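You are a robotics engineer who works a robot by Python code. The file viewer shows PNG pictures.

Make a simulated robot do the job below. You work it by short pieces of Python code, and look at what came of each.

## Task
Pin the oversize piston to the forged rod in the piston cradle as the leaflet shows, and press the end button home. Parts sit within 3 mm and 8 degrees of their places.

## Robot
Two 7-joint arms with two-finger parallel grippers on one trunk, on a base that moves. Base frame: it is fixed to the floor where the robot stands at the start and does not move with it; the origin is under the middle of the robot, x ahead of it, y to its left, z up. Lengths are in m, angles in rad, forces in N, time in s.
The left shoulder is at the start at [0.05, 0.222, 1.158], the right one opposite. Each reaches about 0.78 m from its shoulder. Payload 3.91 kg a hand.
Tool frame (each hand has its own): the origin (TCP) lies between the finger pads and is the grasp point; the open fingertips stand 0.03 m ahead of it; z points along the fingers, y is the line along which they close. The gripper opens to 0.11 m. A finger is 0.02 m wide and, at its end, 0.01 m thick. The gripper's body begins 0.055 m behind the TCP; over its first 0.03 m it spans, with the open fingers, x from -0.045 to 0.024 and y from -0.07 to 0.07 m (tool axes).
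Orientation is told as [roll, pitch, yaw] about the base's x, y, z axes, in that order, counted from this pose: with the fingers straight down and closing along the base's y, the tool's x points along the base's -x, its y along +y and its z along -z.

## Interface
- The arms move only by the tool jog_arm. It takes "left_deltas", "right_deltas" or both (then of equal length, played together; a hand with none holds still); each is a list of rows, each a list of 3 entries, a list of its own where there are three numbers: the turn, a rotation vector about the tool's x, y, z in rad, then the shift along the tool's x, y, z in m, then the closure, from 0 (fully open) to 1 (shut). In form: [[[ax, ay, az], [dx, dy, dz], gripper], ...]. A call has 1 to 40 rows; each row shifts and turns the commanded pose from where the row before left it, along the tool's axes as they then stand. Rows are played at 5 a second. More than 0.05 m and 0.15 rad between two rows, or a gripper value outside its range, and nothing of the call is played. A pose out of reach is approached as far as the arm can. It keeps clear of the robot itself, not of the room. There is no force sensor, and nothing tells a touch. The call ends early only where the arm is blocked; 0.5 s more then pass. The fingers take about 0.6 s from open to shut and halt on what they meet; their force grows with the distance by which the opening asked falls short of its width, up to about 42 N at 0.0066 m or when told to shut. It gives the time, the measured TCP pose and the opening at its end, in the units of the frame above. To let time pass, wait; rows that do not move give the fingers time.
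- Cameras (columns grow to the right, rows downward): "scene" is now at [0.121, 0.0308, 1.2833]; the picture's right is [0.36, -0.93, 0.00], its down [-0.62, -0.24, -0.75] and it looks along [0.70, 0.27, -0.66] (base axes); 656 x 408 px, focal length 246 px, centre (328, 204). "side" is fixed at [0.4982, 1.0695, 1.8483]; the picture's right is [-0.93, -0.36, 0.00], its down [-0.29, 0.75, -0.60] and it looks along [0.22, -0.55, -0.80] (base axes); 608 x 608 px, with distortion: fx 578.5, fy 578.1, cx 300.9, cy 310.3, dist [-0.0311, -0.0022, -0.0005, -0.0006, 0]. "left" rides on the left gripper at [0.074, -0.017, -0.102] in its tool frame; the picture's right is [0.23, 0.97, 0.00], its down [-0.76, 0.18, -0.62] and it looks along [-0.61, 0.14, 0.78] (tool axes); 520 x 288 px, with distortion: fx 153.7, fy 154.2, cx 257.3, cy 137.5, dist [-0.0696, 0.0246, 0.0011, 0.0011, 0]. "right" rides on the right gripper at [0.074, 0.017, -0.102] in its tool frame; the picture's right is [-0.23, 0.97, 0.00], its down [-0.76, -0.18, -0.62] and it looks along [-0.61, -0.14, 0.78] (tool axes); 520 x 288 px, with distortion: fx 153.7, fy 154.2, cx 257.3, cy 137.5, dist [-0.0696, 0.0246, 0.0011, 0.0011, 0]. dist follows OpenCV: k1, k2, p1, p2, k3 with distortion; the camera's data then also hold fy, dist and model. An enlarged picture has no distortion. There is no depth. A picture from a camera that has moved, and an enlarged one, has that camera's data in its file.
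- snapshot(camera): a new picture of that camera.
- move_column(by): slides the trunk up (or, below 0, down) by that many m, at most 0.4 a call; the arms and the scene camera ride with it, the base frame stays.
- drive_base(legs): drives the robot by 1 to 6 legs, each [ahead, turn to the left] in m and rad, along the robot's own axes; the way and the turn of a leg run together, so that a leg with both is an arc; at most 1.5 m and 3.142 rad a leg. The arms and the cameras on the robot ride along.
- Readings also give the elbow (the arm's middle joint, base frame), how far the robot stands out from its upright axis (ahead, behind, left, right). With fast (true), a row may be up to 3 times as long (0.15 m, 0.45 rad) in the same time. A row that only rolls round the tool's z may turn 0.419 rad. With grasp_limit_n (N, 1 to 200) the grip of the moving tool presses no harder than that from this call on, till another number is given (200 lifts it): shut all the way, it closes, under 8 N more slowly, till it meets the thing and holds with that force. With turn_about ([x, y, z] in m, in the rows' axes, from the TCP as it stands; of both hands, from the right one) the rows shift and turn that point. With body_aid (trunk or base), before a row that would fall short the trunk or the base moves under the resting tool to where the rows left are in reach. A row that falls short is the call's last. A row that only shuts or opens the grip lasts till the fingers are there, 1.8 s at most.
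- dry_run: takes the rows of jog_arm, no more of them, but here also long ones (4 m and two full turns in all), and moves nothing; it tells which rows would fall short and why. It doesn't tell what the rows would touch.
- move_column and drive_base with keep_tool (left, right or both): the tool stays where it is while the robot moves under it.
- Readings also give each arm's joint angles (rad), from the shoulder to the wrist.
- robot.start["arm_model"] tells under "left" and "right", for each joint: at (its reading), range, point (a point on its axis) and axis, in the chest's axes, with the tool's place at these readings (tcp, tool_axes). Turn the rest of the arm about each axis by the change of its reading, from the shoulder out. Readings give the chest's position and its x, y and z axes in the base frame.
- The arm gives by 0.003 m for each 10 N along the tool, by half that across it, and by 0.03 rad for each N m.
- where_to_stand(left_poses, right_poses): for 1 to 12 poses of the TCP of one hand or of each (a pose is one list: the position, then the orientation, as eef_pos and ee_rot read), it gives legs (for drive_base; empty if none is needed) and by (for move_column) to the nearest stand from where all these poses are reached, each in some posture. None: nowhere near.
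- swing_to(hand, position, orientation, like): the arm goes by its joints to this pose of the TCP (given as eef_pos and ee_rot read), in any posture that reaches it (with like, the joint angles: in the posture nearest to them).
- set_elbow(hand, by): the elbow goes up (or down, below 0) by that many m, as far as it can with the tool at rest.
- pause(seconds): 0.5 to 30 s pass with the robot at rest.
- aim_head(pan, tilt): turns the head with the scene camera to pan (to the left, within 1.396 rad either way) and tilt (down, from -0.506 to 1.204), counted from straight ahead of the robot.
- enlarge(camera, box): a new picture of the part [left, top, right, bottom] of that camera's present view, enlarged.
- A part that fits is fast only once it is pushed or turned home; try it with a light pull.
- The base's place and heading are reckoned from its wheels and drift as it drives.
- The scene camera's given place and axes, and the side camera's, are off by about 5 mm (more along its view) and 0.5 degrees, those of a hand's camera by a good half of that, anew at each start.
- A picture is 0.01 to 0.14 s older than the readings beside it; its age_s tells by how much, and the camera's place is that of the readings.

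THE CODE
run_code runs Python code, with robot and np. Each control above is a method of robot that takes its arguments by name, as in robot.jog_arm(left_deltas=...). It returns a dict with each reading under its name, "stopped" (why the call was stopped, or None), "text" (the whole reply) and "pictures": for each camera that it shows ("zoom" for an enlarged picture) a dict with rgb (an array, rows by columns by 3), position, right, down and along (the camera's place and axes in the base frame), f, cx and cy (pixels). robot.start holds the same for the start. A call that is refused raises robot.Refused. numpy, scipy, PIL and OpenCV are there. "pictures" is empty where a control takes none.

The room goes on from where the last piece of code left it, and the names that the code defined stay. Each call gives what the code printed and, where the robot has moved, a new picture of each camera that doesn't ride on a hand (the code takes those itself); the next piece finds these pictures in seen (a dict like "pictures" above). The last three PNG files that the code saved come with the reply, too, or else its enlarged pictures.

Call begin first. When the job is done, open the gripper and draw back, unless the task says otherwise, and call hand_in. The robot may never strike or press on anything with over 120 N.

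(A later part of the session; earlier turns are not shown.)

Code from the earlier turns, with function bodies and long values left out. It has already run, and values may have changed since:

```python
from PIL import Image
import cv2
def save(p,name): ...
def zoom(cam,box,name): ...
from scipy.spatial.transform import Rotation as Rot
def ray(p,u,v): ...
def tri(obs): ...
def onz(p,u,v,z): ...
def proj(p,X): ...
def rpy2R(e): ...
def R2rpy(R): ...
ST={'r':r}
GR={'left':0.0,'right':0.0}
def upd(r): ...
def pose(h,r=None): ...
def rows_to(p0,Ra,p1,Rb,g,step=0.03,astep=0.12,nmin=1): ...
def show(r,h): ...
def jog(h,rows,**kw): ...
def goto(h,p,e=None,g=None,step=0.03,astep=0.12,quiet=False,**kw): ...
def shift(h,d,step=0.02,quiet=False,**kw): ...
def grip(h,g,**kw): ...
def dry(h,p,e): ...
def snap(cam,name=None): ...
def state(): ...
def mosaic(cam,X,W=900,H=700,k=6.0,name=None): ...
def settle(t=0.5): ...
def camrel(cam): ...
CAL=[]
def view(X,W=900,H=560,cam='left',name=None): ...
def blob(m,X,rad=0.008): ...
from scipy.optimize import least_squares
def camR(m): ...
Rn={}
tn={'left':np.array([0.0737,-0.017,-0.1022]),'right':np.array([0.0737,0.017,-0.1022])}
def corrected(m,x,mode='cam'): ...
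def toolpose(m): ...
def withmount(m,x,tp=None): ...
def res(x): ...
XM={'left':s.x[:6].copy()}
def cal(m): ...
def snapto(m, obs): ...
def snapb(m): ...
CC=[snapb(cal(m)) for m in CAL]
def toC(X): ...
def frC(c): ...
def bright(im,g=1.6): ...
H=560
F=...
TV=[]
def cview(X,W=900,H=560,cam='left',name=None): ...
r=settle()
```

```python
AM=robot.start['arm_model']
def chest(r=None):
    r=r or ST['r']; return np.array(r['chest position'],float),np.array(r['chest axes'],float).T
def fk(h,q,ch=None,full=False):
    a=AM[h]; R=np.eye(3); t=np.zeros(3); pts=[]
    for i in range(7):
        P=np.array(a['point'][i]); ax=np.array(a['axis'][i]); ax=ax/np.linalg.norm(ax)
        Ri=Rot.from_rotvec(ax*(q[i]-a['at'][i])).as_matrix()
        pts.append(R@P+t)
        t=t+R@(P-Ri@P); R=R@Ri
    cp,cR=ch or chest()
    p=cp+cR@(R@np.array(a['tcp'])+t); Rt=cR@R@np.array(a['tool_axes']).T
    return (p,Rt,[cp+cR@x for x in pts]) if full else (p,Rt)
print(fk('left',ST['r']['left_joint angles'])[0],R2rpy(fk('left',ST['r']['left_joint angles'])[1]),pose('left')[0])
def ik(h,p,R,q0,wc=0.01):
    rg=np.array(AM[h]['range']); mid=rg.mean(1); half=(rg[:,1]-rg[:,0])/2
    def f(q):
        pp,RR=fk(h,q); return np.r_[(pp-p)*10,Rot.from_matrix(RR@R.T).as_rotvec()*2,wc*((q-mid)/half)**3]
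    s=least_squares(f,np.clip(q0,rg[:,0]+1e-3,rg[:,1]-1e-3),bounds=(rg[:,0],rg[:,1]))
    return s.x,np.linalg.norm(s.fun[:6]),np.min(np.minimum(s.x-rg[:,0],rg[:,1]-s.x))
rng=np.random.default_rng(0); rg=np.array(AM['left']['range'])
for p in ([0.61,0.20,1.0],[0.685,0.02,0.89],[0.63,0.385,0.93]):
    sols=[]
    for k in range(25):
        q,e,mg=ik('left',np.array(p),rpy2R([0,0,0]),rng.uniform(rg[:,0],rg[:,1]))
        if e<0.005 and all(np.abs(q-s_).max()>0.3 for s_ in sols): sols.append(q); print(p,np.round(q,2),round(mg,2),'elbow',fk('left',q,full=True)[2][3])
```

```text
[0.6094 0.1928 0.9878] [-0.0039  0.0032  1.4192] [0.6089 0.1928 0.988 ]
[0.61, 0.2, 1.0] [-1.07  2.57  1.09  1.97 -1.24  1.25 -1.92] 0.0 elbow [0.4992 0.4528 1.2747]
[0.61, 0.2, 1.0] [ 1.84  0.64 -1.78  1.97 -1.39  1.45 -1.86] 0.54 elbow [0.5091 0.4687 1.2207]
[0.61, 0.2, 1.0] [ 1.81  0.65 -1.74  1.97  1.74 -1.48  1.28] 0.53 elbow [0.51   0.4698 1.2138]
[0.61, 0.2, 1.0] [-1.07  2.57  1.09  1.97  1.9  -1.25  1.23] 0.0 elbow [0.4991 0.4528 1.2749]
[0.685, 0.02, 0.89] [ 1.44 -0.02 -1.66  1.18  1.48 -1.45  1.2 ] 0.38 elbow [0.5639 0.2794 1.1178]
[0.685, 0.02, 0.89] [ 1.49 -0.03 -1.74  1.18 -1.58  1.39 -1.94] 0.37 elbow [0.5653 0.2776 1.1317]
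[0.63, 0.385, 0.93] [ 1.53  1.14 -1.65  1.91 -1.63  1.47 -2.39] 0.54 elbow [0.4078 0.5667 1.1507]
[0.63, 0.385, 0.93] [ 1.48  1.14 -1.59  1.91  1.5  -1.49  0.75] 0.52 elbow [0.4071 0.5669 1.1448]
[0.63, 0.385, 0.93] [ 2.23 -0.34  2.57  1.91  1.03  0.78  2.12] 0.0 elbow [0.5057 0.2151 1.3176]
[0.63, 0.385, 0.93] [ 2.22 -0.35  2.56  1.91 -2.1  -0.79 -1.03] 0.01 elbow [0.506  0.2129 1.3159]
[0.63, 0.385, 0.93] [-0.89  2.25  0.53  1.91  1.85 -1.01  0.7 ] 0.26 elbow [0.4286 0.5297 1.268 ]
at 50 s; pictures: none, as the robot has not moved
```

```python
def jog(h,rows,**kw):
    for i in range(0,len(rows),40):
        r=upd(robot.jog_arm(**{h+'_deltas':rows[i:i+40]},**kw))
        odd=[l for l in r['text'].split('\n') if 'short' in l or 'block' in l or 'stop' in l]
        if r['stopped'] or odd: print('!!',r['stopped'],odd); raise RuntimeError('move ended early')
    return r
r=goto('left',[0.58,0.40,1.18],[0,0,0]); print(r['left_joint angles'],r['left_elbow'])
q0=np.array(r['left_joint angles'])
q1,e,mg=ik('left',np.array([0.58,0.40,1.18]),rpy2R([0,0,0]),[1.81,0.65,-1.74,1.97,1.74,-1.48,1.28]); print(q1,e,mg)
for s_ in np.linspace(0,1,11):
    p,R,pts=fk('left',q0+(q1-q0)*s_,full=True); print(round(s_,1),p,'elbow',pts[3],'wrist',pts[5])
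```

```text
left t 52.6 pos [0.5792, 0.4008, 1.1822] rot [-0.007, 0.001, -0.002] gap 0.1098 stopped None
[-0.648, 2.03, 1.166, 1.826, 2.07, -1.89, 0.702] [0.3613, 0.5633, 1.272]
[ 2.3397  1.1318 -1.7851  1.8317  2.0218 -1.95    0.7402] 5.735047347885515e-05 0.057086630398860194
0.0 [0.5793 0.4003 1.1817] elbow [0.3619 0.5624 1.2716] wrist [0.5798 0.4016 1.3717]
0.1 [0.5604 0.4463 1.1876] elbow [0.3196 0.5753 1.268 ] wrist [0.5555 0.4498 1.3775]
0.2 [0.5416 0.4802 1.1819] elbow [0.2871 0.5859 1.2497] wrist [0.5327 0.4946 1.3711]
0.3 [0.5295 0.4987 1.1672] elbow [0.2691 0.5939 1.2224] wrist [0.5177 0.5291 1.3544]
0.4 [0.5278 0.5011 1.1494] elbow [0.2674 0.5988 1.1935] wrist [0.5151 0.5484 1.333 ]
0.5 [0.5358 0.4892 1.1351] elbow [0.2805 0.6004 1.1702] wrist [0.5253 0.5501 1.3148]
0.6 [0.5493 0.4673 1.1287] elbow [0.3043 0.5988 1.1585] wrist [0.5439 0.5347 1.3063]
0.7 [0.5633 0.4413 1.1315] elbow [0.3324 0.5941 1.162 ] wrist [0.5639 0.5057 1.3102]
0.8 [0.5741 0.4177 1.142 ] elbow [0.3575 0.5866 1.1813] wrist [0.5785 0.4688 1.325 ]
0.9 [0.58   0.4024 1.1585] elbow [0.3727 0.5767 1.2141] wrist [0.5841 0.4311 1.3463]
1.0 [0.58 0.4  1.18] elbow [0.3726 0.565  1.2552] wrist [0.58 0.4  1.37]
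at 53 s; pictures: scene, side
```

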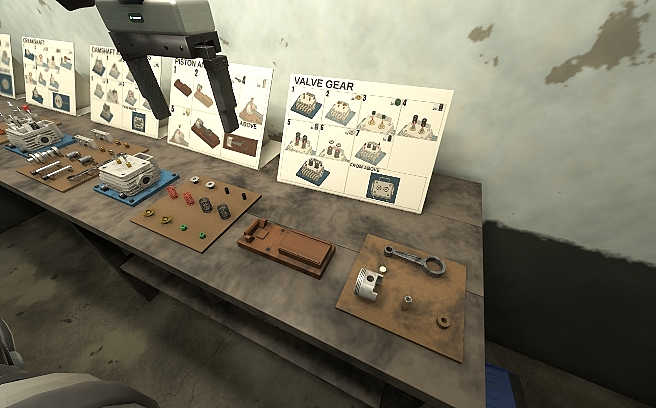

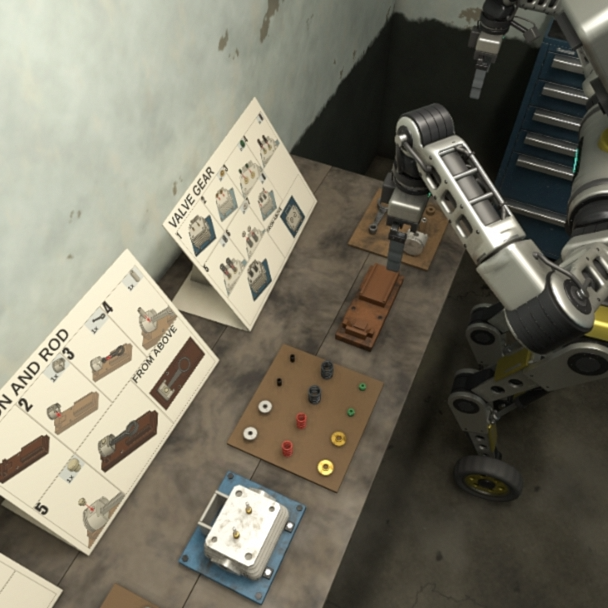

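```python
q1,e,mg=ik('left',np.array([0.58,0.40,1.15]),rpy2R([0,0,0]),q1); print(q1,mg)
r=upd(robot.swing_to(hand='left',position=[0.58,0.40,1.15],orientation=[0,0,0],like=list(map(float,q1)))); print(r['text'])
dry('left',[0.62,0.11,0.98],[0,0,0])
```

```text
[ 2.254   1.1778 -1.7584  1.9011  1.9704 -1.9035  0.7544] 0.10364815179304743
time: 58.4
left_eef_pos: [0.5801, 0.3999, 1.1503]
left_ee_rot: [0.0, 0.001, -0.002]
left_finger_gap: 0.1098
left_joint angles: [2.285, 1.173, -1.798, 1.901, 1.976, -1.89, 0.747]
left_elbow: [0.3705, 0.5725, 1.239]
right_eef_pos: [0.5595, -0.2197, 1.1187]
right_ee_rot: [0.004, 0.0, 0.003]
right_finger_gap: 0.1104
right_joint angles: [1.955, 1.26, -1.45, 2.075, -1.215, 1.927, -2.244]
right_elbow: [0.3788, -0.4167, 1.2014]
trunk travel left (down, up): [-0.4, 0.082]
robot x, y, heading: [0.222, 0.0825, 0.01]
stands out: [0.41, 0.293, 0.555, 0.564]
chest position: [0.2218, 0.0798, 1.1582]
chest axes: [[0.9999, 0.0121, 0.0001], [-0.0121, 0.9999, 0.0001], [-0.0001, -0.0001, 1.0]]
head pan, tilt: [0.363, 0.724]
every row is in reach
at 58 s; pictures: scene, side
```

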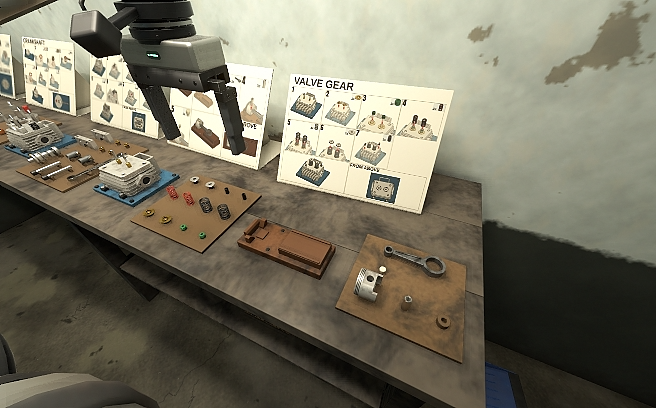

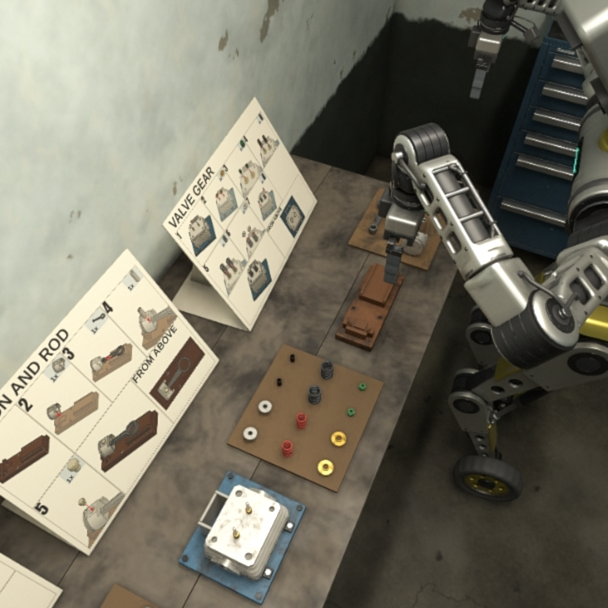

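```python
TV0=TV; TV=[]
goto('left',[0.63,0.09,0.98],[0,0,0]); TV.append(cview([0.625,0.075,0.88],1200,900,name='a.png'))
goto('left',[0.62,0.08,0.98],[0,0,np.pi/2]); TV.append(cview([0.63,0.07,0.88],1200,900,name='b.png'))
goto('left',[0.62,0.07,0.98],[0,0,0]);
r=goto('left',[0.63,0.06,0.98],[0,0,-np.pi/2]); TV.append(cview([0.63,0.085,0.88],1200,900,name='c.png'))
print(r['left_joint angles'],r['left_elbow'])
```

```text
left t 61.3 pos [0.6281, 0.09, 0.9789] rot [0.002, 0.001, -0.002] gap 0.1098 stopped None
left t 65.0 pos [0.6227, 0.0797, 0.9791] rot [0.003, -0.001, 1.577] gap 0.1098 stopped None
left t 68.8 pos [0.62, 0.0718, 0.9817] rot [-0.002, -0.002, -0.004] gap 0.1098 stopped None
left t 72.1 pos [0.63, 0.0592, 0.9807] rot [0.006, 0.0, -1.57] gap 0.1098 stopped None
[1.777, 0.166, -1.759, 1.609, 1.766, -1.412, -0.173] [0.5616, 0.335, 1.2137]
at 73 s; pictures: scene, side, a.png, b.png, c.png
```

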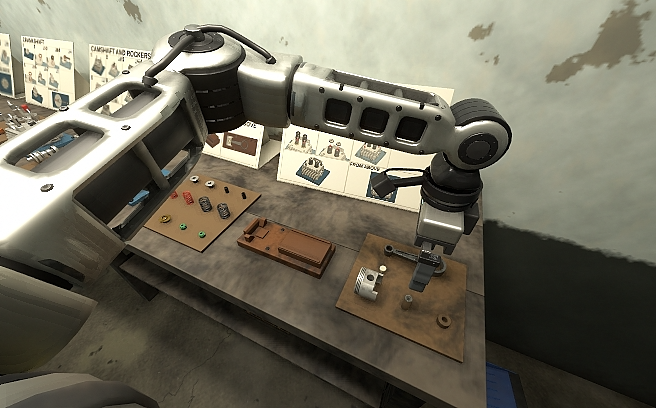

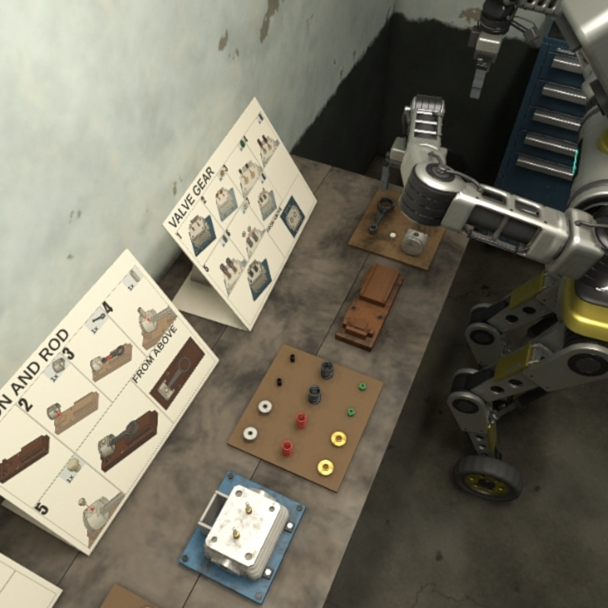

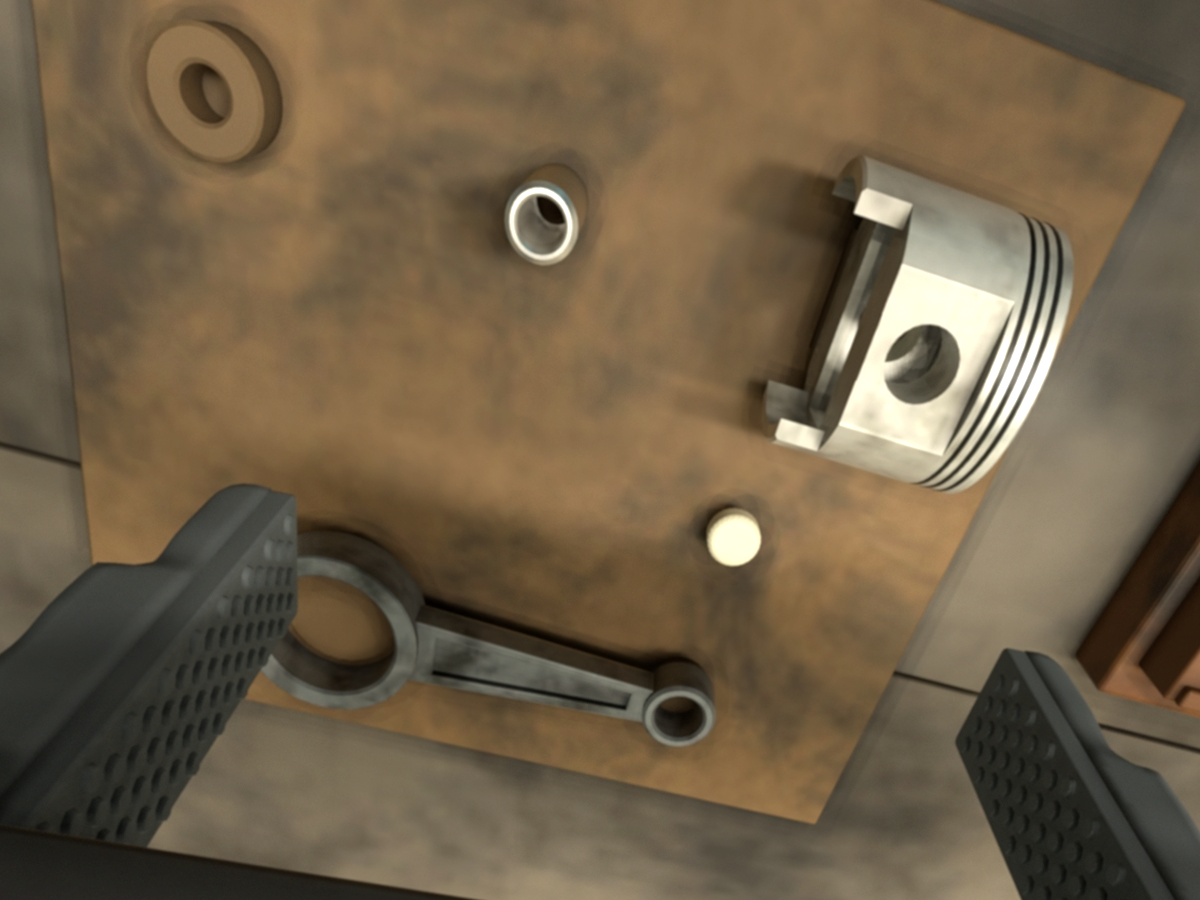

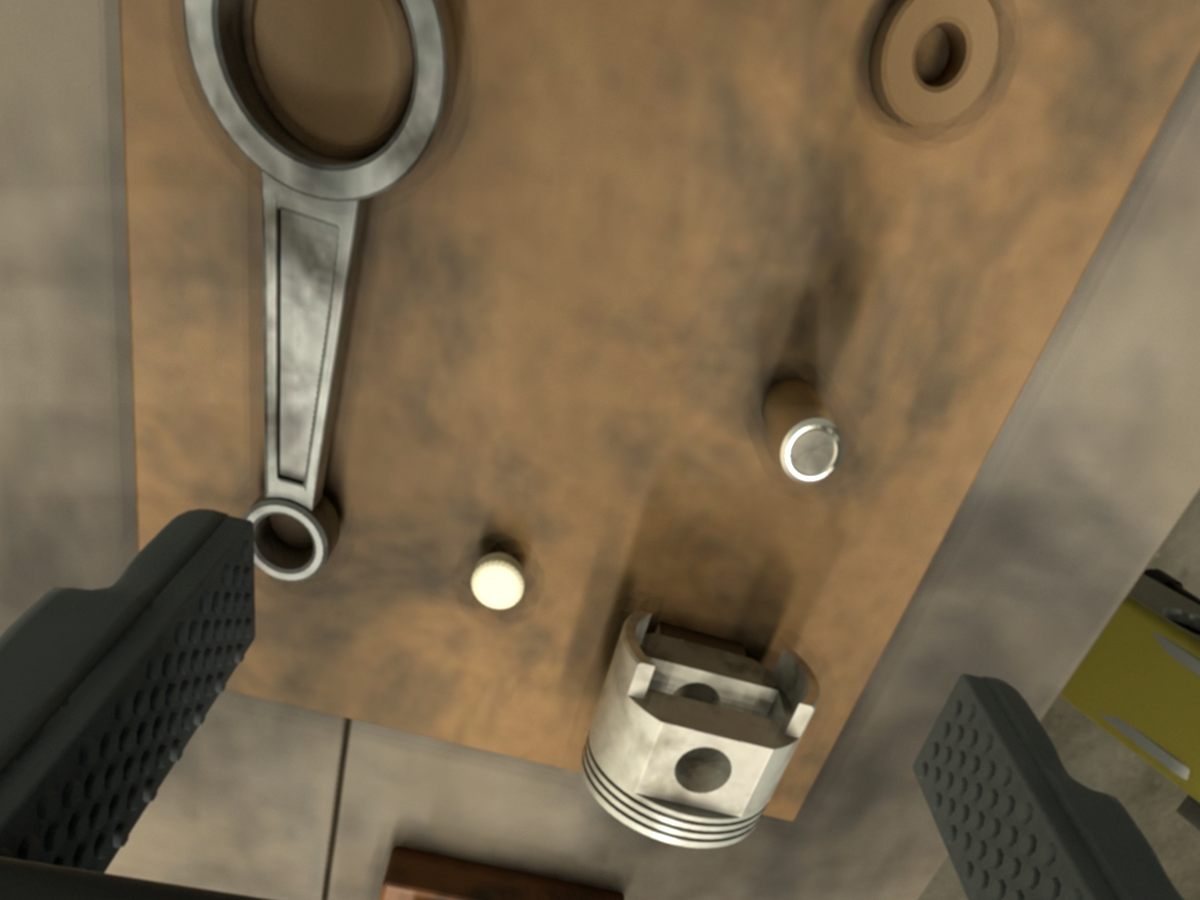

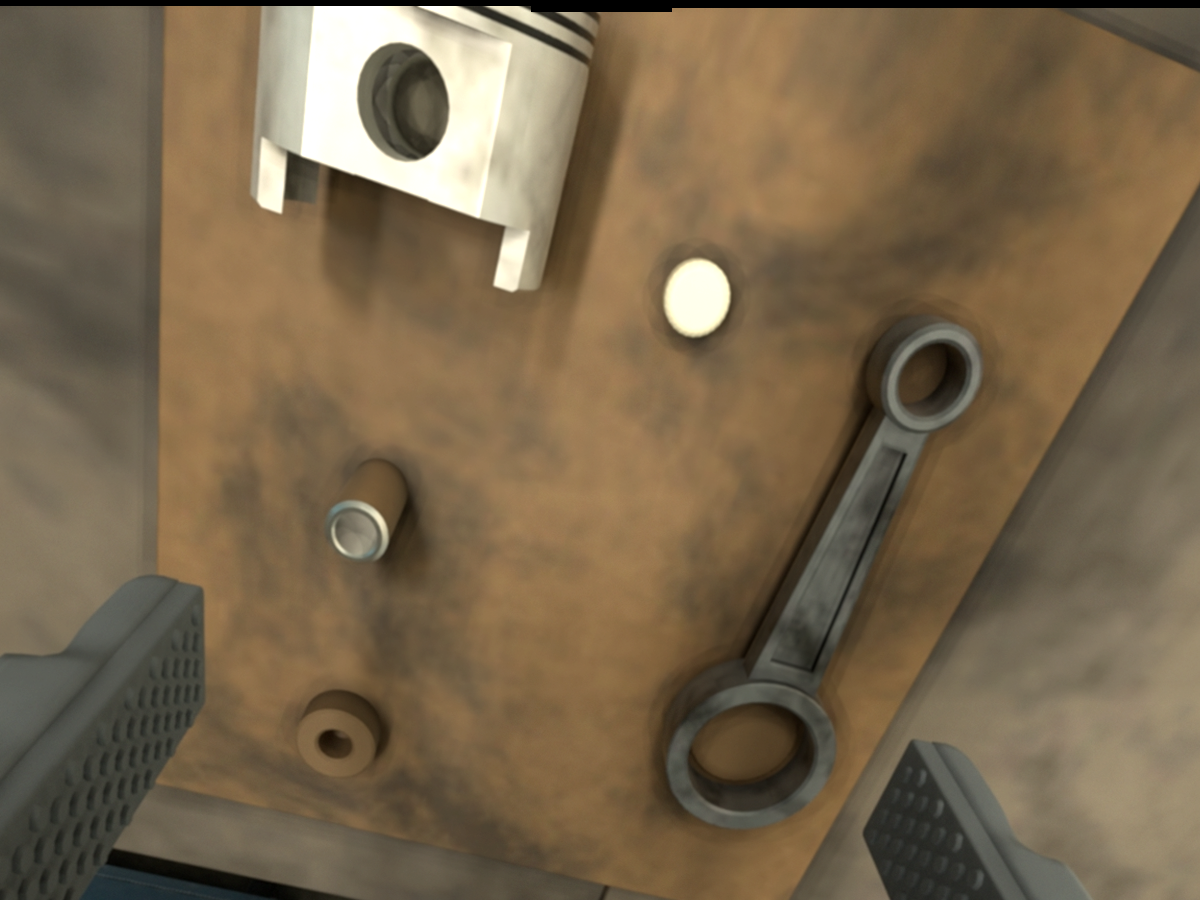

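```python
F={
'pin top':[(0,542,224),(1,810,451),(2,357,531)],
'piston hole':[(0,922,364),(1,703,770),(2,403,102)],
'button top':[(0,734,541),(1,498,584),(2,697,298)],
'small end':[(0,679,716),(1,286,540),(2,932,376)],
'big end':[(0,334,632),(2,751,754)],
'ring':[(0,206,93),(1,941,56),(2,336,743)],
'flat near skirt':[(0,903,265),(1,773,749),(2,302,153)],
'flat far skirt':[(0,839,426),(1,664,722),(2,480,218)],
'flat near crown':[(0,1013,302),(1,742,817)],
'flat far crown':[(0,943,454),(1,636,792),(2,512,43)],
'tab near out':[(0,864,189),(1,813,707),(2,259,204)],
'tab near in':[(0,854,213),(1,799,703),(2,282,213)],
'tab far in':[(0,780,420),(1,655,667),(2,494,285)],
'tab far out':[(0,776,439),(1,640,664),(2,516,292)],
'tray corner':[(0,1186,101),(1,795,821)],
}
TP={}
for k,o in F.items():
    X,e=tri([(TV[i],u,v) for i,u,v in o]); TP[k]=X; print(k.ljust(22),np.round(X*1000,1),np.round(np.array(e)*1000,1))
```

```text
pin top                [586.6  58.8 888.7] [0.4 0.4 0.5]
piston hole            [589.9 128.9 906.3] [0.4 0.3 0.3]
button top             [644.9 112.2 868.5] [0.5 0.3 0.2]
small end              [694.7 110.6 873.1] [0.5 0.5 0.3]
big end                [689.1  19.4 874.7] [0.7 0.7]
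ring                   [583.1  -6.2 867.9] [0.5 0.2 0.4]
flat near skirt        [576.  119.5 906.4] [0.5 0.3 0.4]
flat far skirt         [602.9 117.8 907.2] [0.6 0.5 0.3]
flat near crown        [576.9 140.3 906.3] [0.2 0.2]
flat far crown         [603.8 138.9 906.3] [0.6 0.3 0.3]
tab near out           [567.9 111.  898.5] [0.5 0.4 0.4]
tab near in            [571.5 110.6 898.6] [0.4 0.3 0.4]
tab far in             [606.7 108.7 899.3] [0.3 0.2 0.2]
tab far out            [610.3 108.7 899.5] [0.6 0.2 0.3]
tray corner            [542.  176.2 855.8] [0.5 0.5]
at 73 s; pictures: none, as the robot has not moved
```

```python
for m in CAL[1:]:
    p,R=m['tcp']; R2=camR(m)@Rn['left'].T; p2=np.array(m['position'])-R2@tn['left']
    p3,R3=fk('left',m['joints'],(np.array(m['chest'][0]),np.array(m['chest'][1]).T))
    print(np.round((p2-p)*1000,1),np.round((p3-p)*1000,1),np.round(Rot.from_matrix(R2@R.T).as_rotvec()*1000,0),np.round(Rot.from_matrix(R3@R.T).as_rotvec()*1000,0))
def est(h,pause=True):
    if pause: settle()
    s=robot.snapshot(camera=h)['pictures'][h]; s=dict(s); s['cam']=h; s['tcp']=pose(h)
    return toolpose(s)
def fine(h,p,e,n=2,step=0.02,tol=0.0004,atol=0.004,**kw):
    p=np.array(p,float); Rb=rpy2R(e) if np.ndim(e)==1 else e
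    for i in range(n):
        p0,Ra=est(h)
        if np.linalg.norm(p-p0)<tol and Rot.from_matrix(Ra.T@Rb).magnitude()<atol: break
        jog(h,rows_to(p0,Ra,p,Rb,GR[h],step),**kw)
    p0,Ra=est(h); print('at',p0,R2rpy(Ra),'err mm',np.round((p0-p)*1000,1),'gap',ST['r'][h+'_finger_gap'])
    return p0,Ra
PY=-0.056
ax=np.array([-np.sin(PY),np.cos(PY),0])
PH=np.array([0.5898,0.1289,0.9065])
GR['left']=0.33
goto('left',PH-0.002*ax+[0,0,0.06],[0,0,-np.pi/2+PY])
fine('left',PH-0.002*ax+[0,0,0.045],[0,0,-np.pi/2+PY])
m=cview(PH,1000,700,name='a.png'); PV1=m
```

```text
[0.7 0.8 1.8] [0.9 1.2 1.3] [ 2.  2. -1.] [2. 0. 0.]
[0.7 1.  0.6] [-0.1  1.3 -1.3] [-1.  0. -1.] [0. 1. 1.]
[1.  0.2 0.8] [ 1.2 -0.1  0.3] [-3. -0.  0.] [-2. -1. -3.]
[-0.2 -1.9  1.1] [-1.3 -1.7 -0.5] [-2.  1.  1.] [-1.  1. -0.]
[-1.4  0.2  0.8] [-0.1 -0.3  0.7] [-1.  3. -1.] [-1.  3. -1.]
[-0.7 -0.3  0.1] [-0.8 -0.7 -1.3] [-0.  0. -2.] [ 1.  1. -0.]
[ 0.6  1.1 -0.3] [ 0.1  0.6 -0.6] [ 1. -2. -0.] [ 1. -2.  1.]
[-0.8 -0.5  0.7] [-0.7 -1.7  0.8] [0. 2. 0.] [ 1.  1. -0.]
[ 0.9 -0.7  0.4] [ 0.9 -1.  -0.1] [1. 1. 2.] [ 1. -0. -0.]
[-0.5  1.6  0.7] [-1.1 -0.4  0.8] [ 2. -1.  2.] [-0.  1.  2.]
[0.3 0.6 1.2] [ 0.1  0.6 -0.7] [-0.  0.  1.] [1. 2. 1.]
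[-0.9 -0.2 -0. ] [-0.7  0.1 -0.2] [0. 1. 1.] [-1. -2.  1.]
left t 73.6 pos [0.5881, 0.1269, 0.9656] rot [-0.002, -0.002, -1.621] gap 0.0739 stopped None
at [0.591  0.1271 0.9519] [ 0.0056  0.0035 -1.63  ] err mm [1.3 0.2 0.4] gap 0.0739
at 76 s; pictures: scene, side, a.png
```

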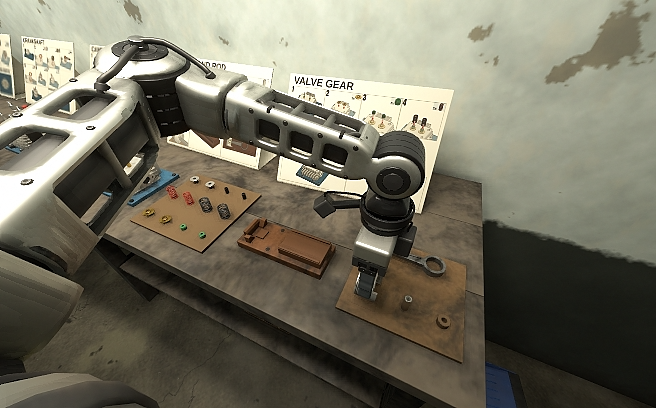

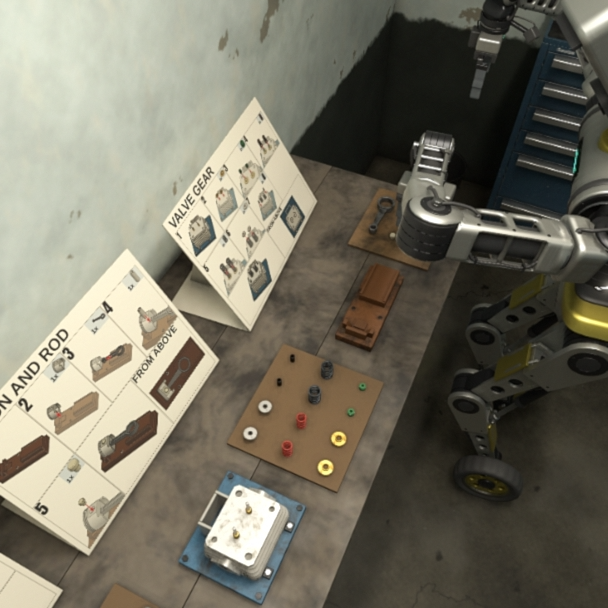

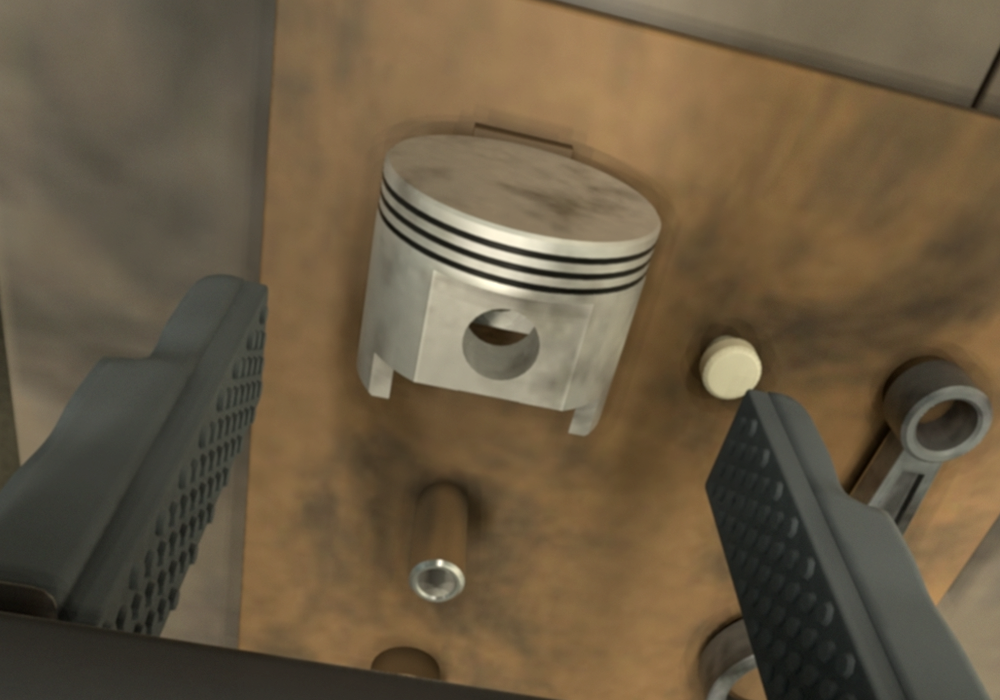

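```python
from scipy.ndimage import map_coordinates, gaussian_filter
def circ(c,r,R=np.eye(3),a0=0,a1=360,n=90):
    t=np.radians(np.linspace(a0,a1,n)); return np.array(c)+r*(np.outer(np.cos(t),R[:,0])+np.outer(np.sin(t),R[:,1]))
def overlay(m,curves,name=None,crop=None,scale=1,g=1.4,col=(0,255,0)):
    im=bright(m['rgb'],g)
    x0,y0=0,0
    if crop is not None: x0,y0,x1,y1=[int(c) for c in crop]; x0=max(x0,0);y0=max(y0,0); im=im[y0:y1,x0:x1]
    im=np.ascontiguousarray(cv2.resize(im,None,fx=scale,fy=scale,interpolation=cv2.INTER_CUBIC))
    for cu in curves:
        cc=col
        if isinstance(cu,tuple): cu,cc=cu
        q=(proj(m,cu)-[x0,y0]+0.5)*scale-0.5
        cv2.polylines(im,[np.round(q*16).astype(np.int32)],False,cc,1,cv2.LINE_AA,4)
    if name: Image.fromarray(im).save(name)
    return im
def edgepts(m,P,search=8,sign=0,thr=1.0):
    g=m.get('_g')
    if g is None: g=m['_g']=gaussian_filter(m['rgb'].astype(float),(1,1,0))
    q=proj(m,P); t=np.gradient(q,axis=0); t/=np.linalg.norm(t,axis=1)[:,None]; nrm=np.stack([t[:,1],-t[:,0]],1)
    s=np.arange(-search,search+0.01,0.25); out=[]
    for k,(a,nn) in enumerate(zip(q,nrm)):
        xy=a+np.outer(s,nn)
        if xy.min()<2 or xy[:,0].max()>g.shape[1]-3 or xy[:,1].max()>g.shape[0]-3: continue
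        pr=np.stack([map_coordinates(g[...,c],[xy[:,1],xy[:,0]],order=1) for c in range(3)],1)
        d=np.gradient(gaussian_filter(pr,(3,0)),axis=0)*4
        sc=np.linalg.norm(d,axis=1)/np.sqrt(3) if sign==0 else sign*d.mean(1)
        i=np.argmax(sc)
        if 1<i<len(s)-2 and sc[i]>thr: out.append((k,a+s[i]*nn,nn))
    return out
def fitmodel(items,x0,prior=None,iters=(10,6,4),free=None,verbose=True):
    # items: list of (picture, function x->3D polyline[, sign])
    x=np.array(x0,float); xi=x.copy(); pr=np.full(len(x),0.01) if prior is None else np.array(prior,float)
    for se in iters:
        E=[edgepts(it[0],it[1](x),se,it[2] if len(it)>2 else 0) for it in items]
        def f(xx):
            out=[]
            for it,e in zip(items,E):
                if not e: continue
                q=proj(it[0],it[1](xx)); idx=[k for k,_,_ in e]
                out.append(((q[idx]-np.array([a for _,a,_ in e]))*np.array([n for _,_,n in e])).sum(1))
            return np.r_[np.concatenate(out),(xx-xi)/pr]
        s=least_squares(f,x,loss='soft_l1',f_scale=0.7,x_scale=0.001); x=s.x
    if verbose: print('fit',np.round(x*1000,2),'med px',round(float(np.median(np.abs(s.fun[:-len(x)]))),2),'n',len(s.fun)-len(x))
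    return x
xh=fitmodel([(m_,lambda x:circ(x[:3],x[3])) for m_ in TV+[PV1]],[*PH,0.0072])
def piston_curves(c,R,Rp=0.026,fl=0.0222,vc=0.0215,rh=0.0072):
    # c: centre on pin axis; R: columns u,v,w
    Rv=R[:,[0,2,1]]; hw=np.sqrt(Rp**2-fl**2); L=lambda pts: c+np.array(pts)@R.T
    return [circ(c+R[:,2]*fl,rh,R),circ(c+R[:,1]*vc,Rp,Rv),L([[-hw,-0.0103,fl],[hw,-0.0103,fl],[hw,0.0108,fl],[-hw,0.0108,fl],[-hw,-0.0103,fl]]),circ(c+R[:,1]*-0.0195,Rp,Rv,-35,35),circ(c+R[:,1]*-0.0195,Rp,Rv,145,215)]
RP=Rot.from_euler('z',PY).as_matrix()
cu=piston_curves(xh[:3]-[0,0,0.0222],RP,rh=xh[3])
a=overlay(PV1,cu,crop=[320,90,720,470],scale=2); b=overlay(TV[0],cu,crop=[720,130,1120,510],scale=2,g=1.0)
Image.fromarray(np.hstack([a,b])).save('a.png')
overlay(TV[1],cu,'b.png',crop=[550,580,850,880],scale=3,g=1.3);
```

```text
fit [589.99 128.44 907.55   6.61] med px 1.5 n 359
at 76 s; pictures: a.png, b.png
```

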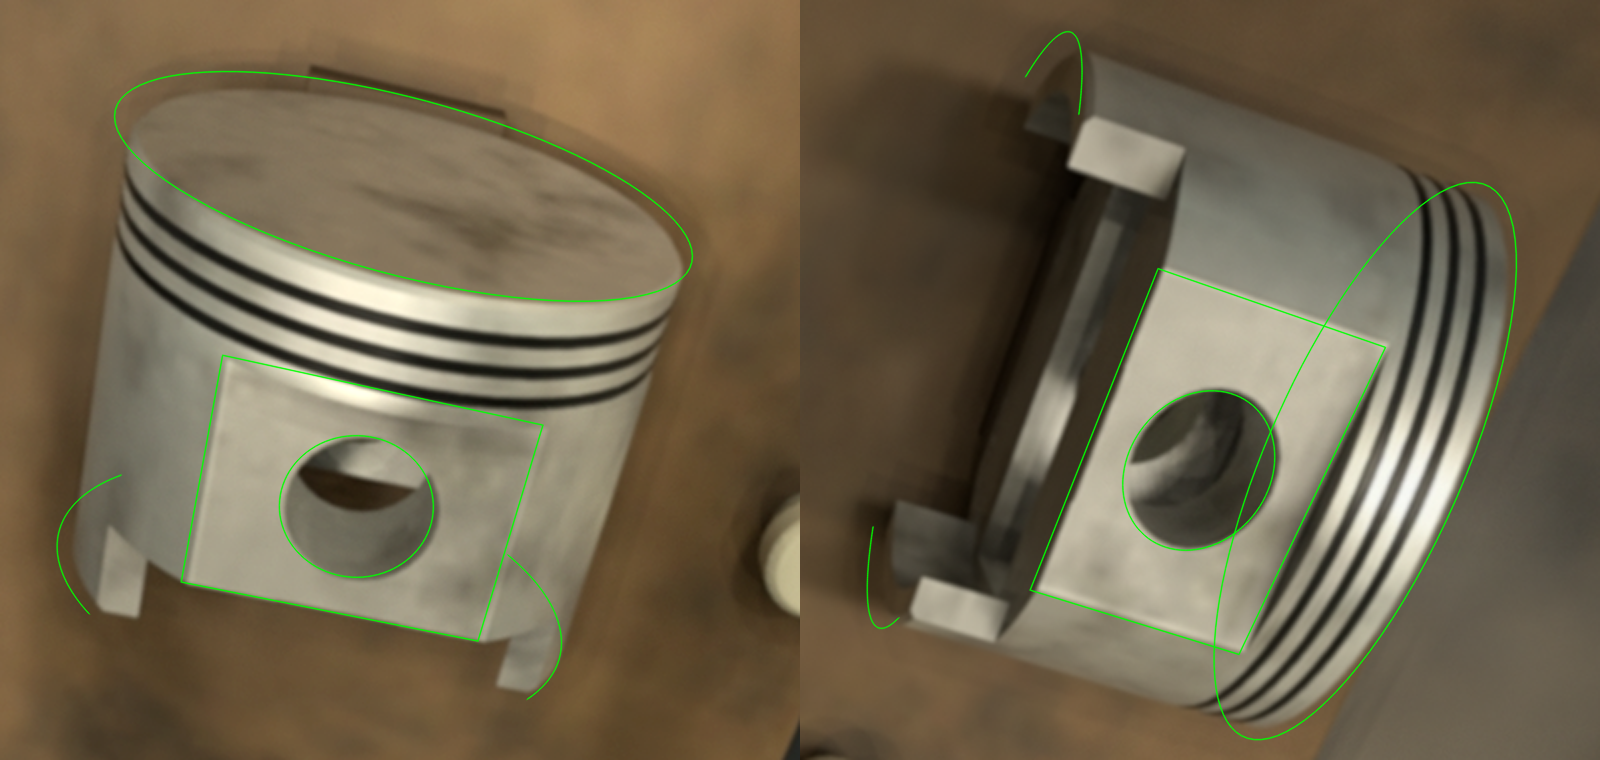

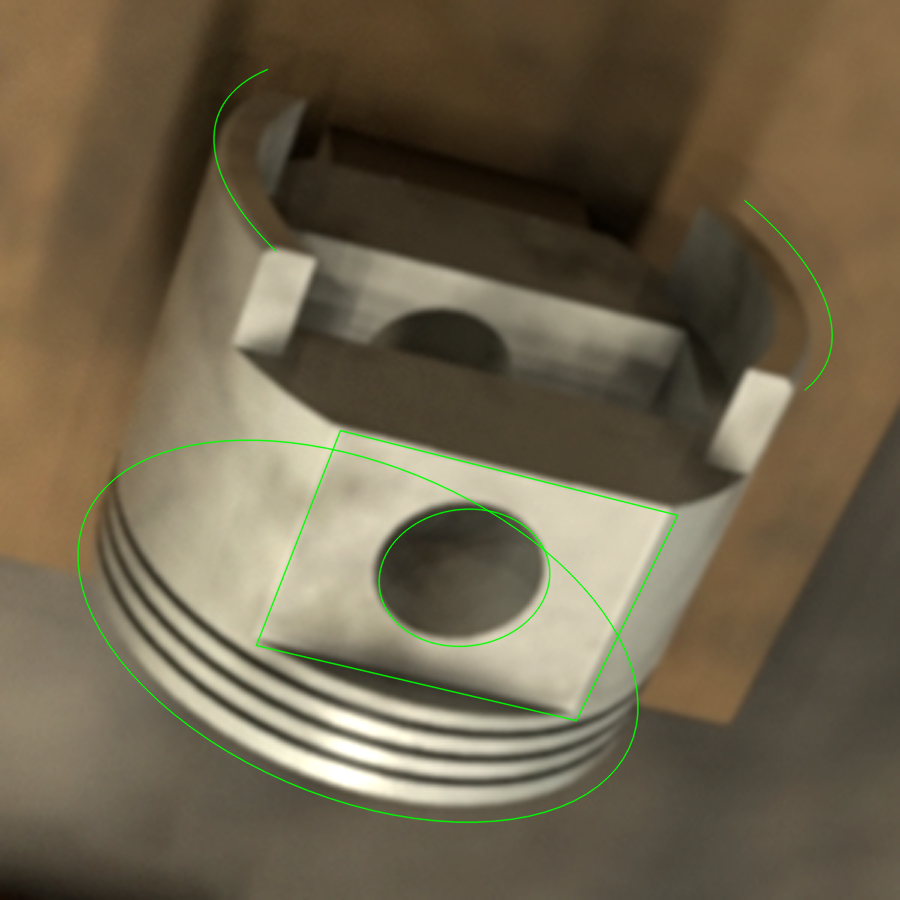

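```python
def onplane(m,u,v,P,n):
    o,d=ray(m,u,v); return o+d*((np.array(P)-o)@n)/(d@n)
def snapcirc(m,c,r,R=np.eye(3),a0=0,a1=360):
    x=fitmodel([(m,lambda x:circ(np.array(c)+x,r,R,a0,a1))],[0,0,0],prior=[0.0005]*3,verbose=False)
    o=dict(m); o['position']=m['position']-x
    if 'tool' in m: o['tool']=(m['tool'][0]-x,m['tool'][1])
    print('snap',np.round(-x*1000,2)); return o
PH=np.array([0.5899,0.1286,0.9071])
TS=[snapcirc(m_,PH,0.0066) for m_ in TV+[PV1]]
Rv=RP[:,[0,2,1]]
x=fitmodel([(TS[3],lambda x:circ(PH+RP@[x[3],x[0],-x[1]],x[2],Rv,-10,300)),(TS[0],lambda x:circ(PH+RP@[x[3],x[0],-x[1]],x[2],Rv,30,150)),(TS[1],lambda x:circ(PH+RP@[x[3],x[0],-x[1]],x[2],Rv,30,150))],[0.021,0.021,0.0247,0],iters=(6,4,3))
for uv in [(716.7,736.7),(716.7,703.7),(716.7,674.3),(716.7,647.7)]:
    print((onplane(TS[1],*uv,PH+RP@[0,-0.0103,0],RP[:,1])-PH)@RP*1000)
cu=piston_curves(PH-[0,0,x[1]],RP,Rp=x[2],fl=x[1],vc=x[0],rh=0.0066)
a=overlay(TS[3],cu,crop=[320,90,720,470],scale=2); b=overlay(TS[0],cu,crop=[720,130,1120,510],scale=2,g=1.0)
Image.fromarray(np.hstack([a,b])).save('a.png')
```

```text
snap [ 0.08 -0.34 -0.06]
snap [-0.32 -0.07  0.73]
snap [-0.04  0.17 -0.72]
snap [-0.56 -0.06 -1.22]
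fit [20.91 20.88 24.22  0.1 ] med px 0.29 n 267
[  0.4203 -10.3      0.8493]
[ -0.9157 -10.3    -13.6835]
[ -2.2375 -10.3    -28.0611]
[ -3.5578 -10.3    -42.4228]
at 76 s; pictures: a.png
```

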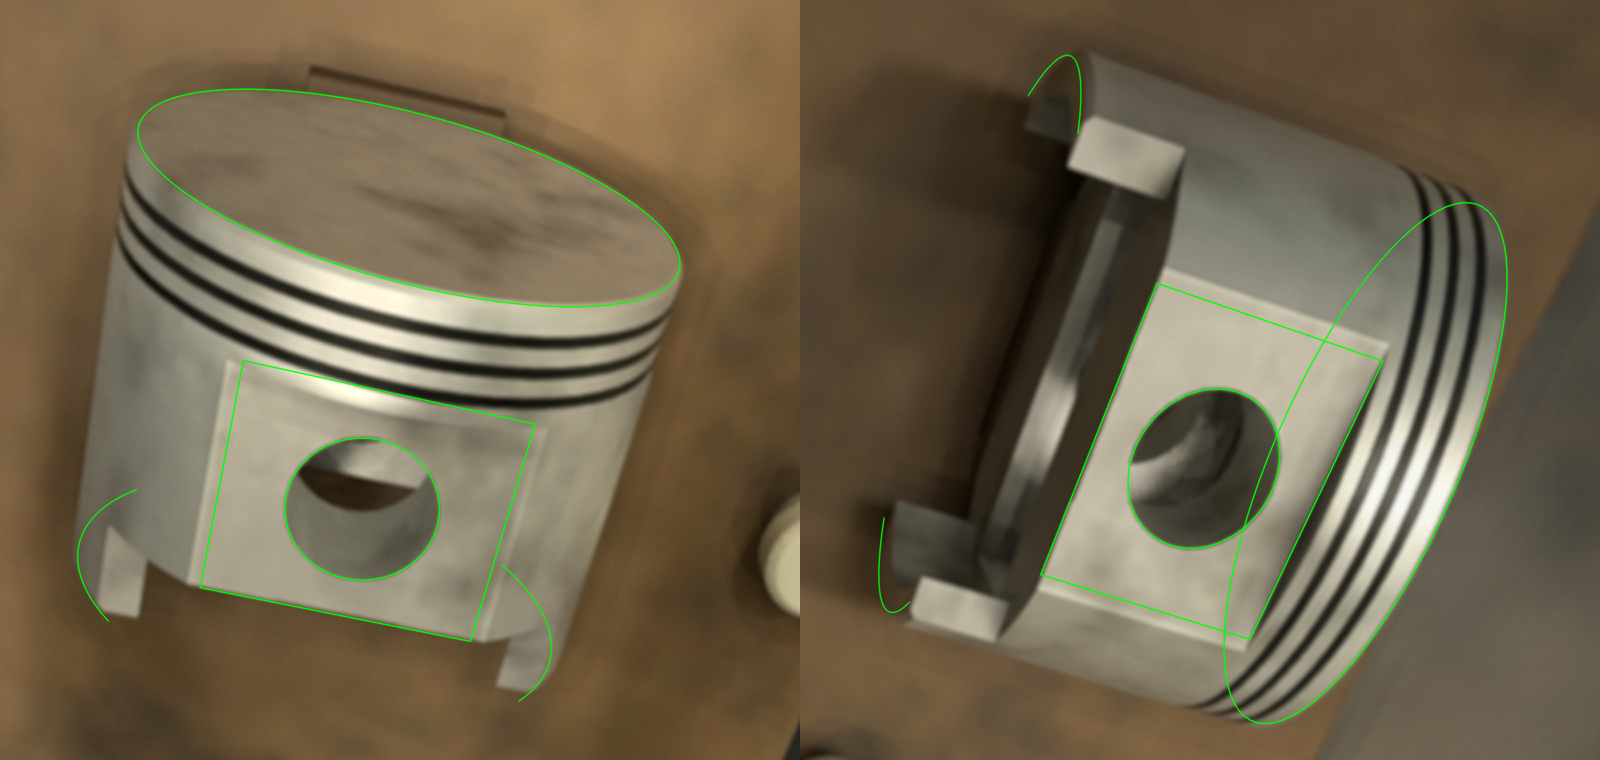

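```python
def moveto(h,cur,p,e,step=0.015,**kw):
    # cur: best estimate of the present tool pose
    Rb=rpy2R(e) if np.ndim(e)==1 else e
    r=jog(h,rows_to(cur[0],cur[1],np.array(p,float),Rb,GR[h],step),**kw); show(r,h); return (np.array(p,float),Rb)
print(TS[3]['tool'][0],R2rpy(TS[3]['tool'][1]))
tgt=PH-0.003*ax+[0,0,0.003]
cur=moveto('left',TS[3]['tool'],tgt,[0,0,-np.pi/2+PY],step=0.008)
m=cview(PH,1000,700); m=snapcirc(m,PH,0.0066)
print('tool',m['tool'][0],R2rpy(m['tool'][1]),'target',tgt)
cu=piston_curves(PH-[0,0,0.021],RP,Rp=0.025,fl=0.021,vc=0.021,rh=0.0066)
overlay(m,cu,'a.png'); PV2=m
s=mosaic('scene',PH,600,400,name='b.png')
```

```text
[0.5904 0.1269 0.9506] [ 0.0055  0.0035 -1.63  ]
left t 78.1 pos [0.5909, 0.1274, 0.9098] rot [-0.004, 0.0, -1.62] gap 0.0739 stopped None
snap [-0.15 -0.75 -1.37]
tool [0.5912 0.1262 0.9095] [-0.0023 -0.0018 -1.62  ] target [0.5897 0.1256 0.9101]
at 79 s; pictures: scene, side, a.png, b.png
```

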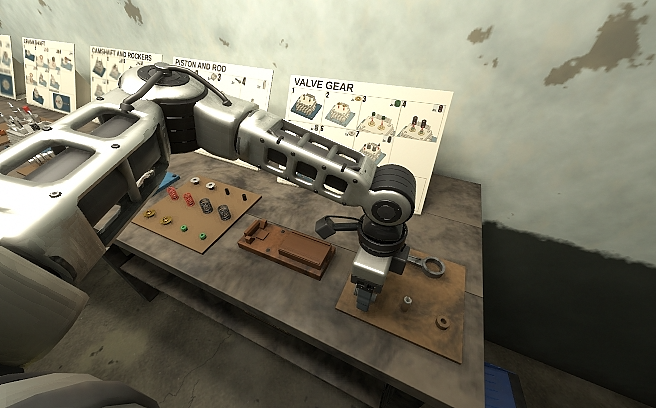

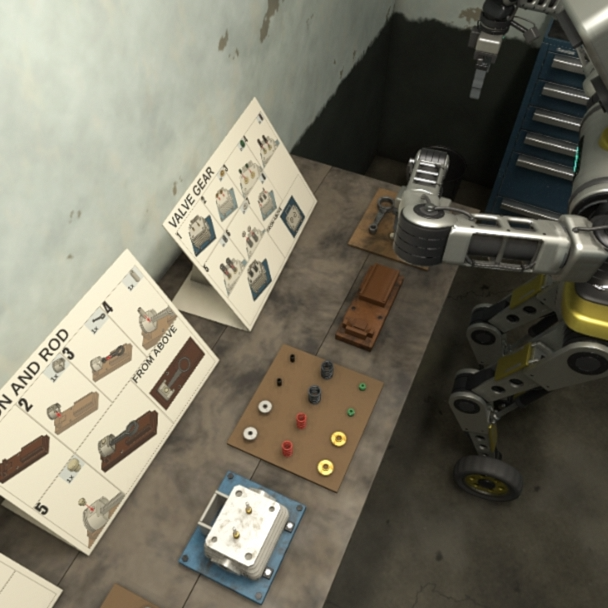

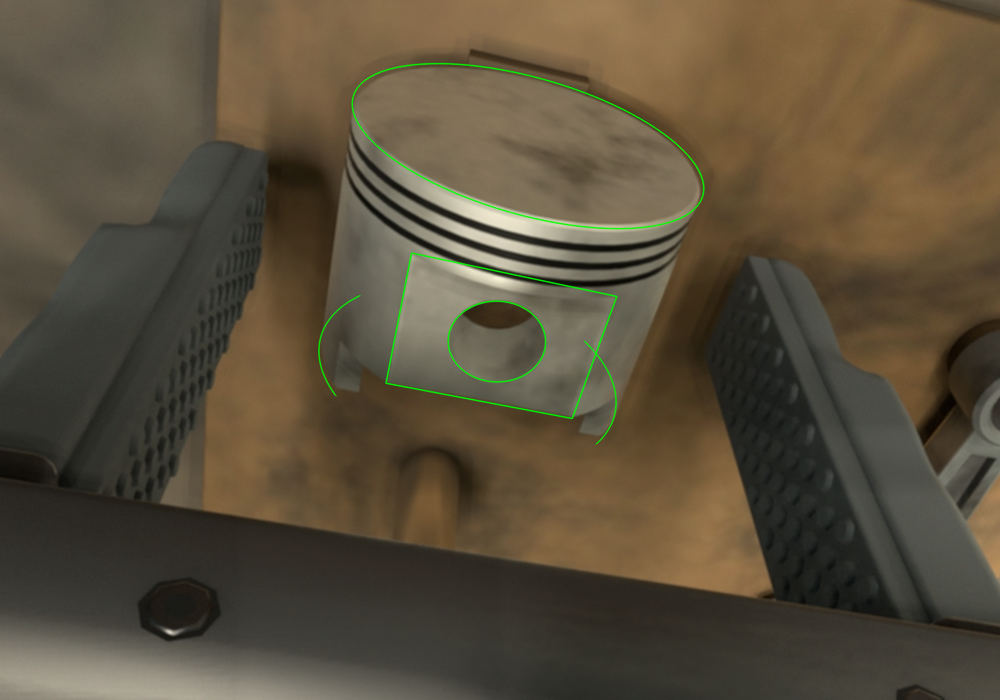

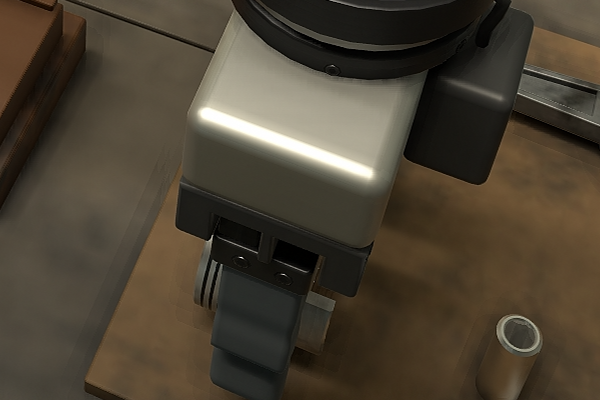

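```python
cur=moveto('left',m['tool'],tgt,[0,0,-np.pi/2+PY],step=0.008)
m=cview(PH,700,500); m=snapcirc(m,PH,0.0066)
print('tool',m['tool'][0],R2rpy(m['tool'][1]),'target',tgt)
overlay(m,cu,'a.png'); PV2=m
```

```text
left t 79.1 pos [0.5903, 0.1247, 0.9116] rot [0.0, -0.001, -1.63] gap 0.0739 stopped None
snap [-0.22 -0.51 -2.28]
tool [0.59   0.1248 0.9096] [-0.0024 -0.0006 -1.6294] target [0.5897 0.1256 0.9101]
at 80 s; pictures: scene, side, a.png
```

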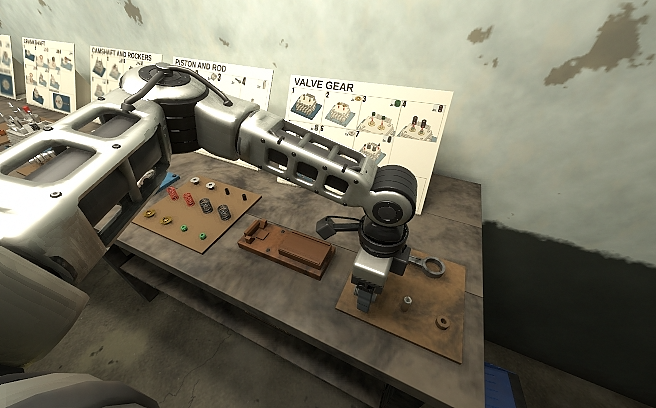

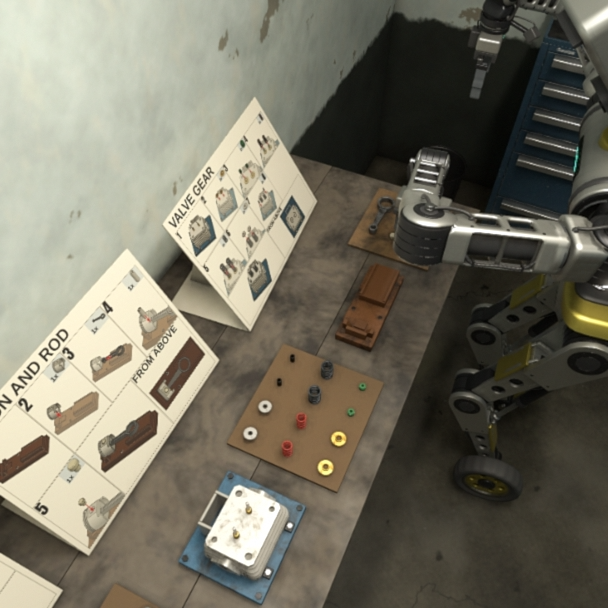

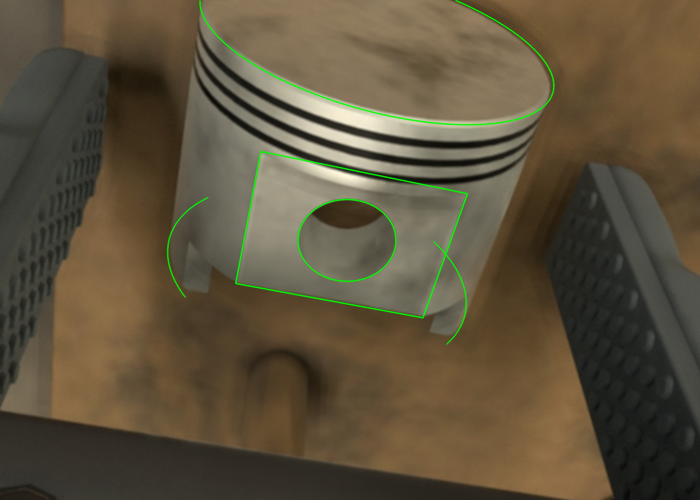

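```python
grip('left',1.0,grasp_limit_n=25)
r=settle(1.0); show(r,'left')
m1_=cview(PH,700,600)
shift('left',[0,0,0.012],step=0.004)
p,R=pose('left')
m2_=cview(p,700,600)
Image.fromarray(bright(np.hstack([m1_['rgb'],m2_['rgb']]),1.4)).save('a.png')
```

```text
left t 81.0 pos [0.5903, 0.1247, 0.9116] rot [-0.002, -0.001, -1.63] gap 0.0494 stopped None
left t 82.0 pos [0.5903, 0.1247, 0.9116] rot [-0.002, -0.001, -1.63] gap 0.0494 stopped None
left t 83.7 pos [0.5904, 0.1242, 0.9248] rot [0.0, -0.001, -1.63] gap 0.0494 stopped None
at 84 s; pictures: scene, side, a.png
```

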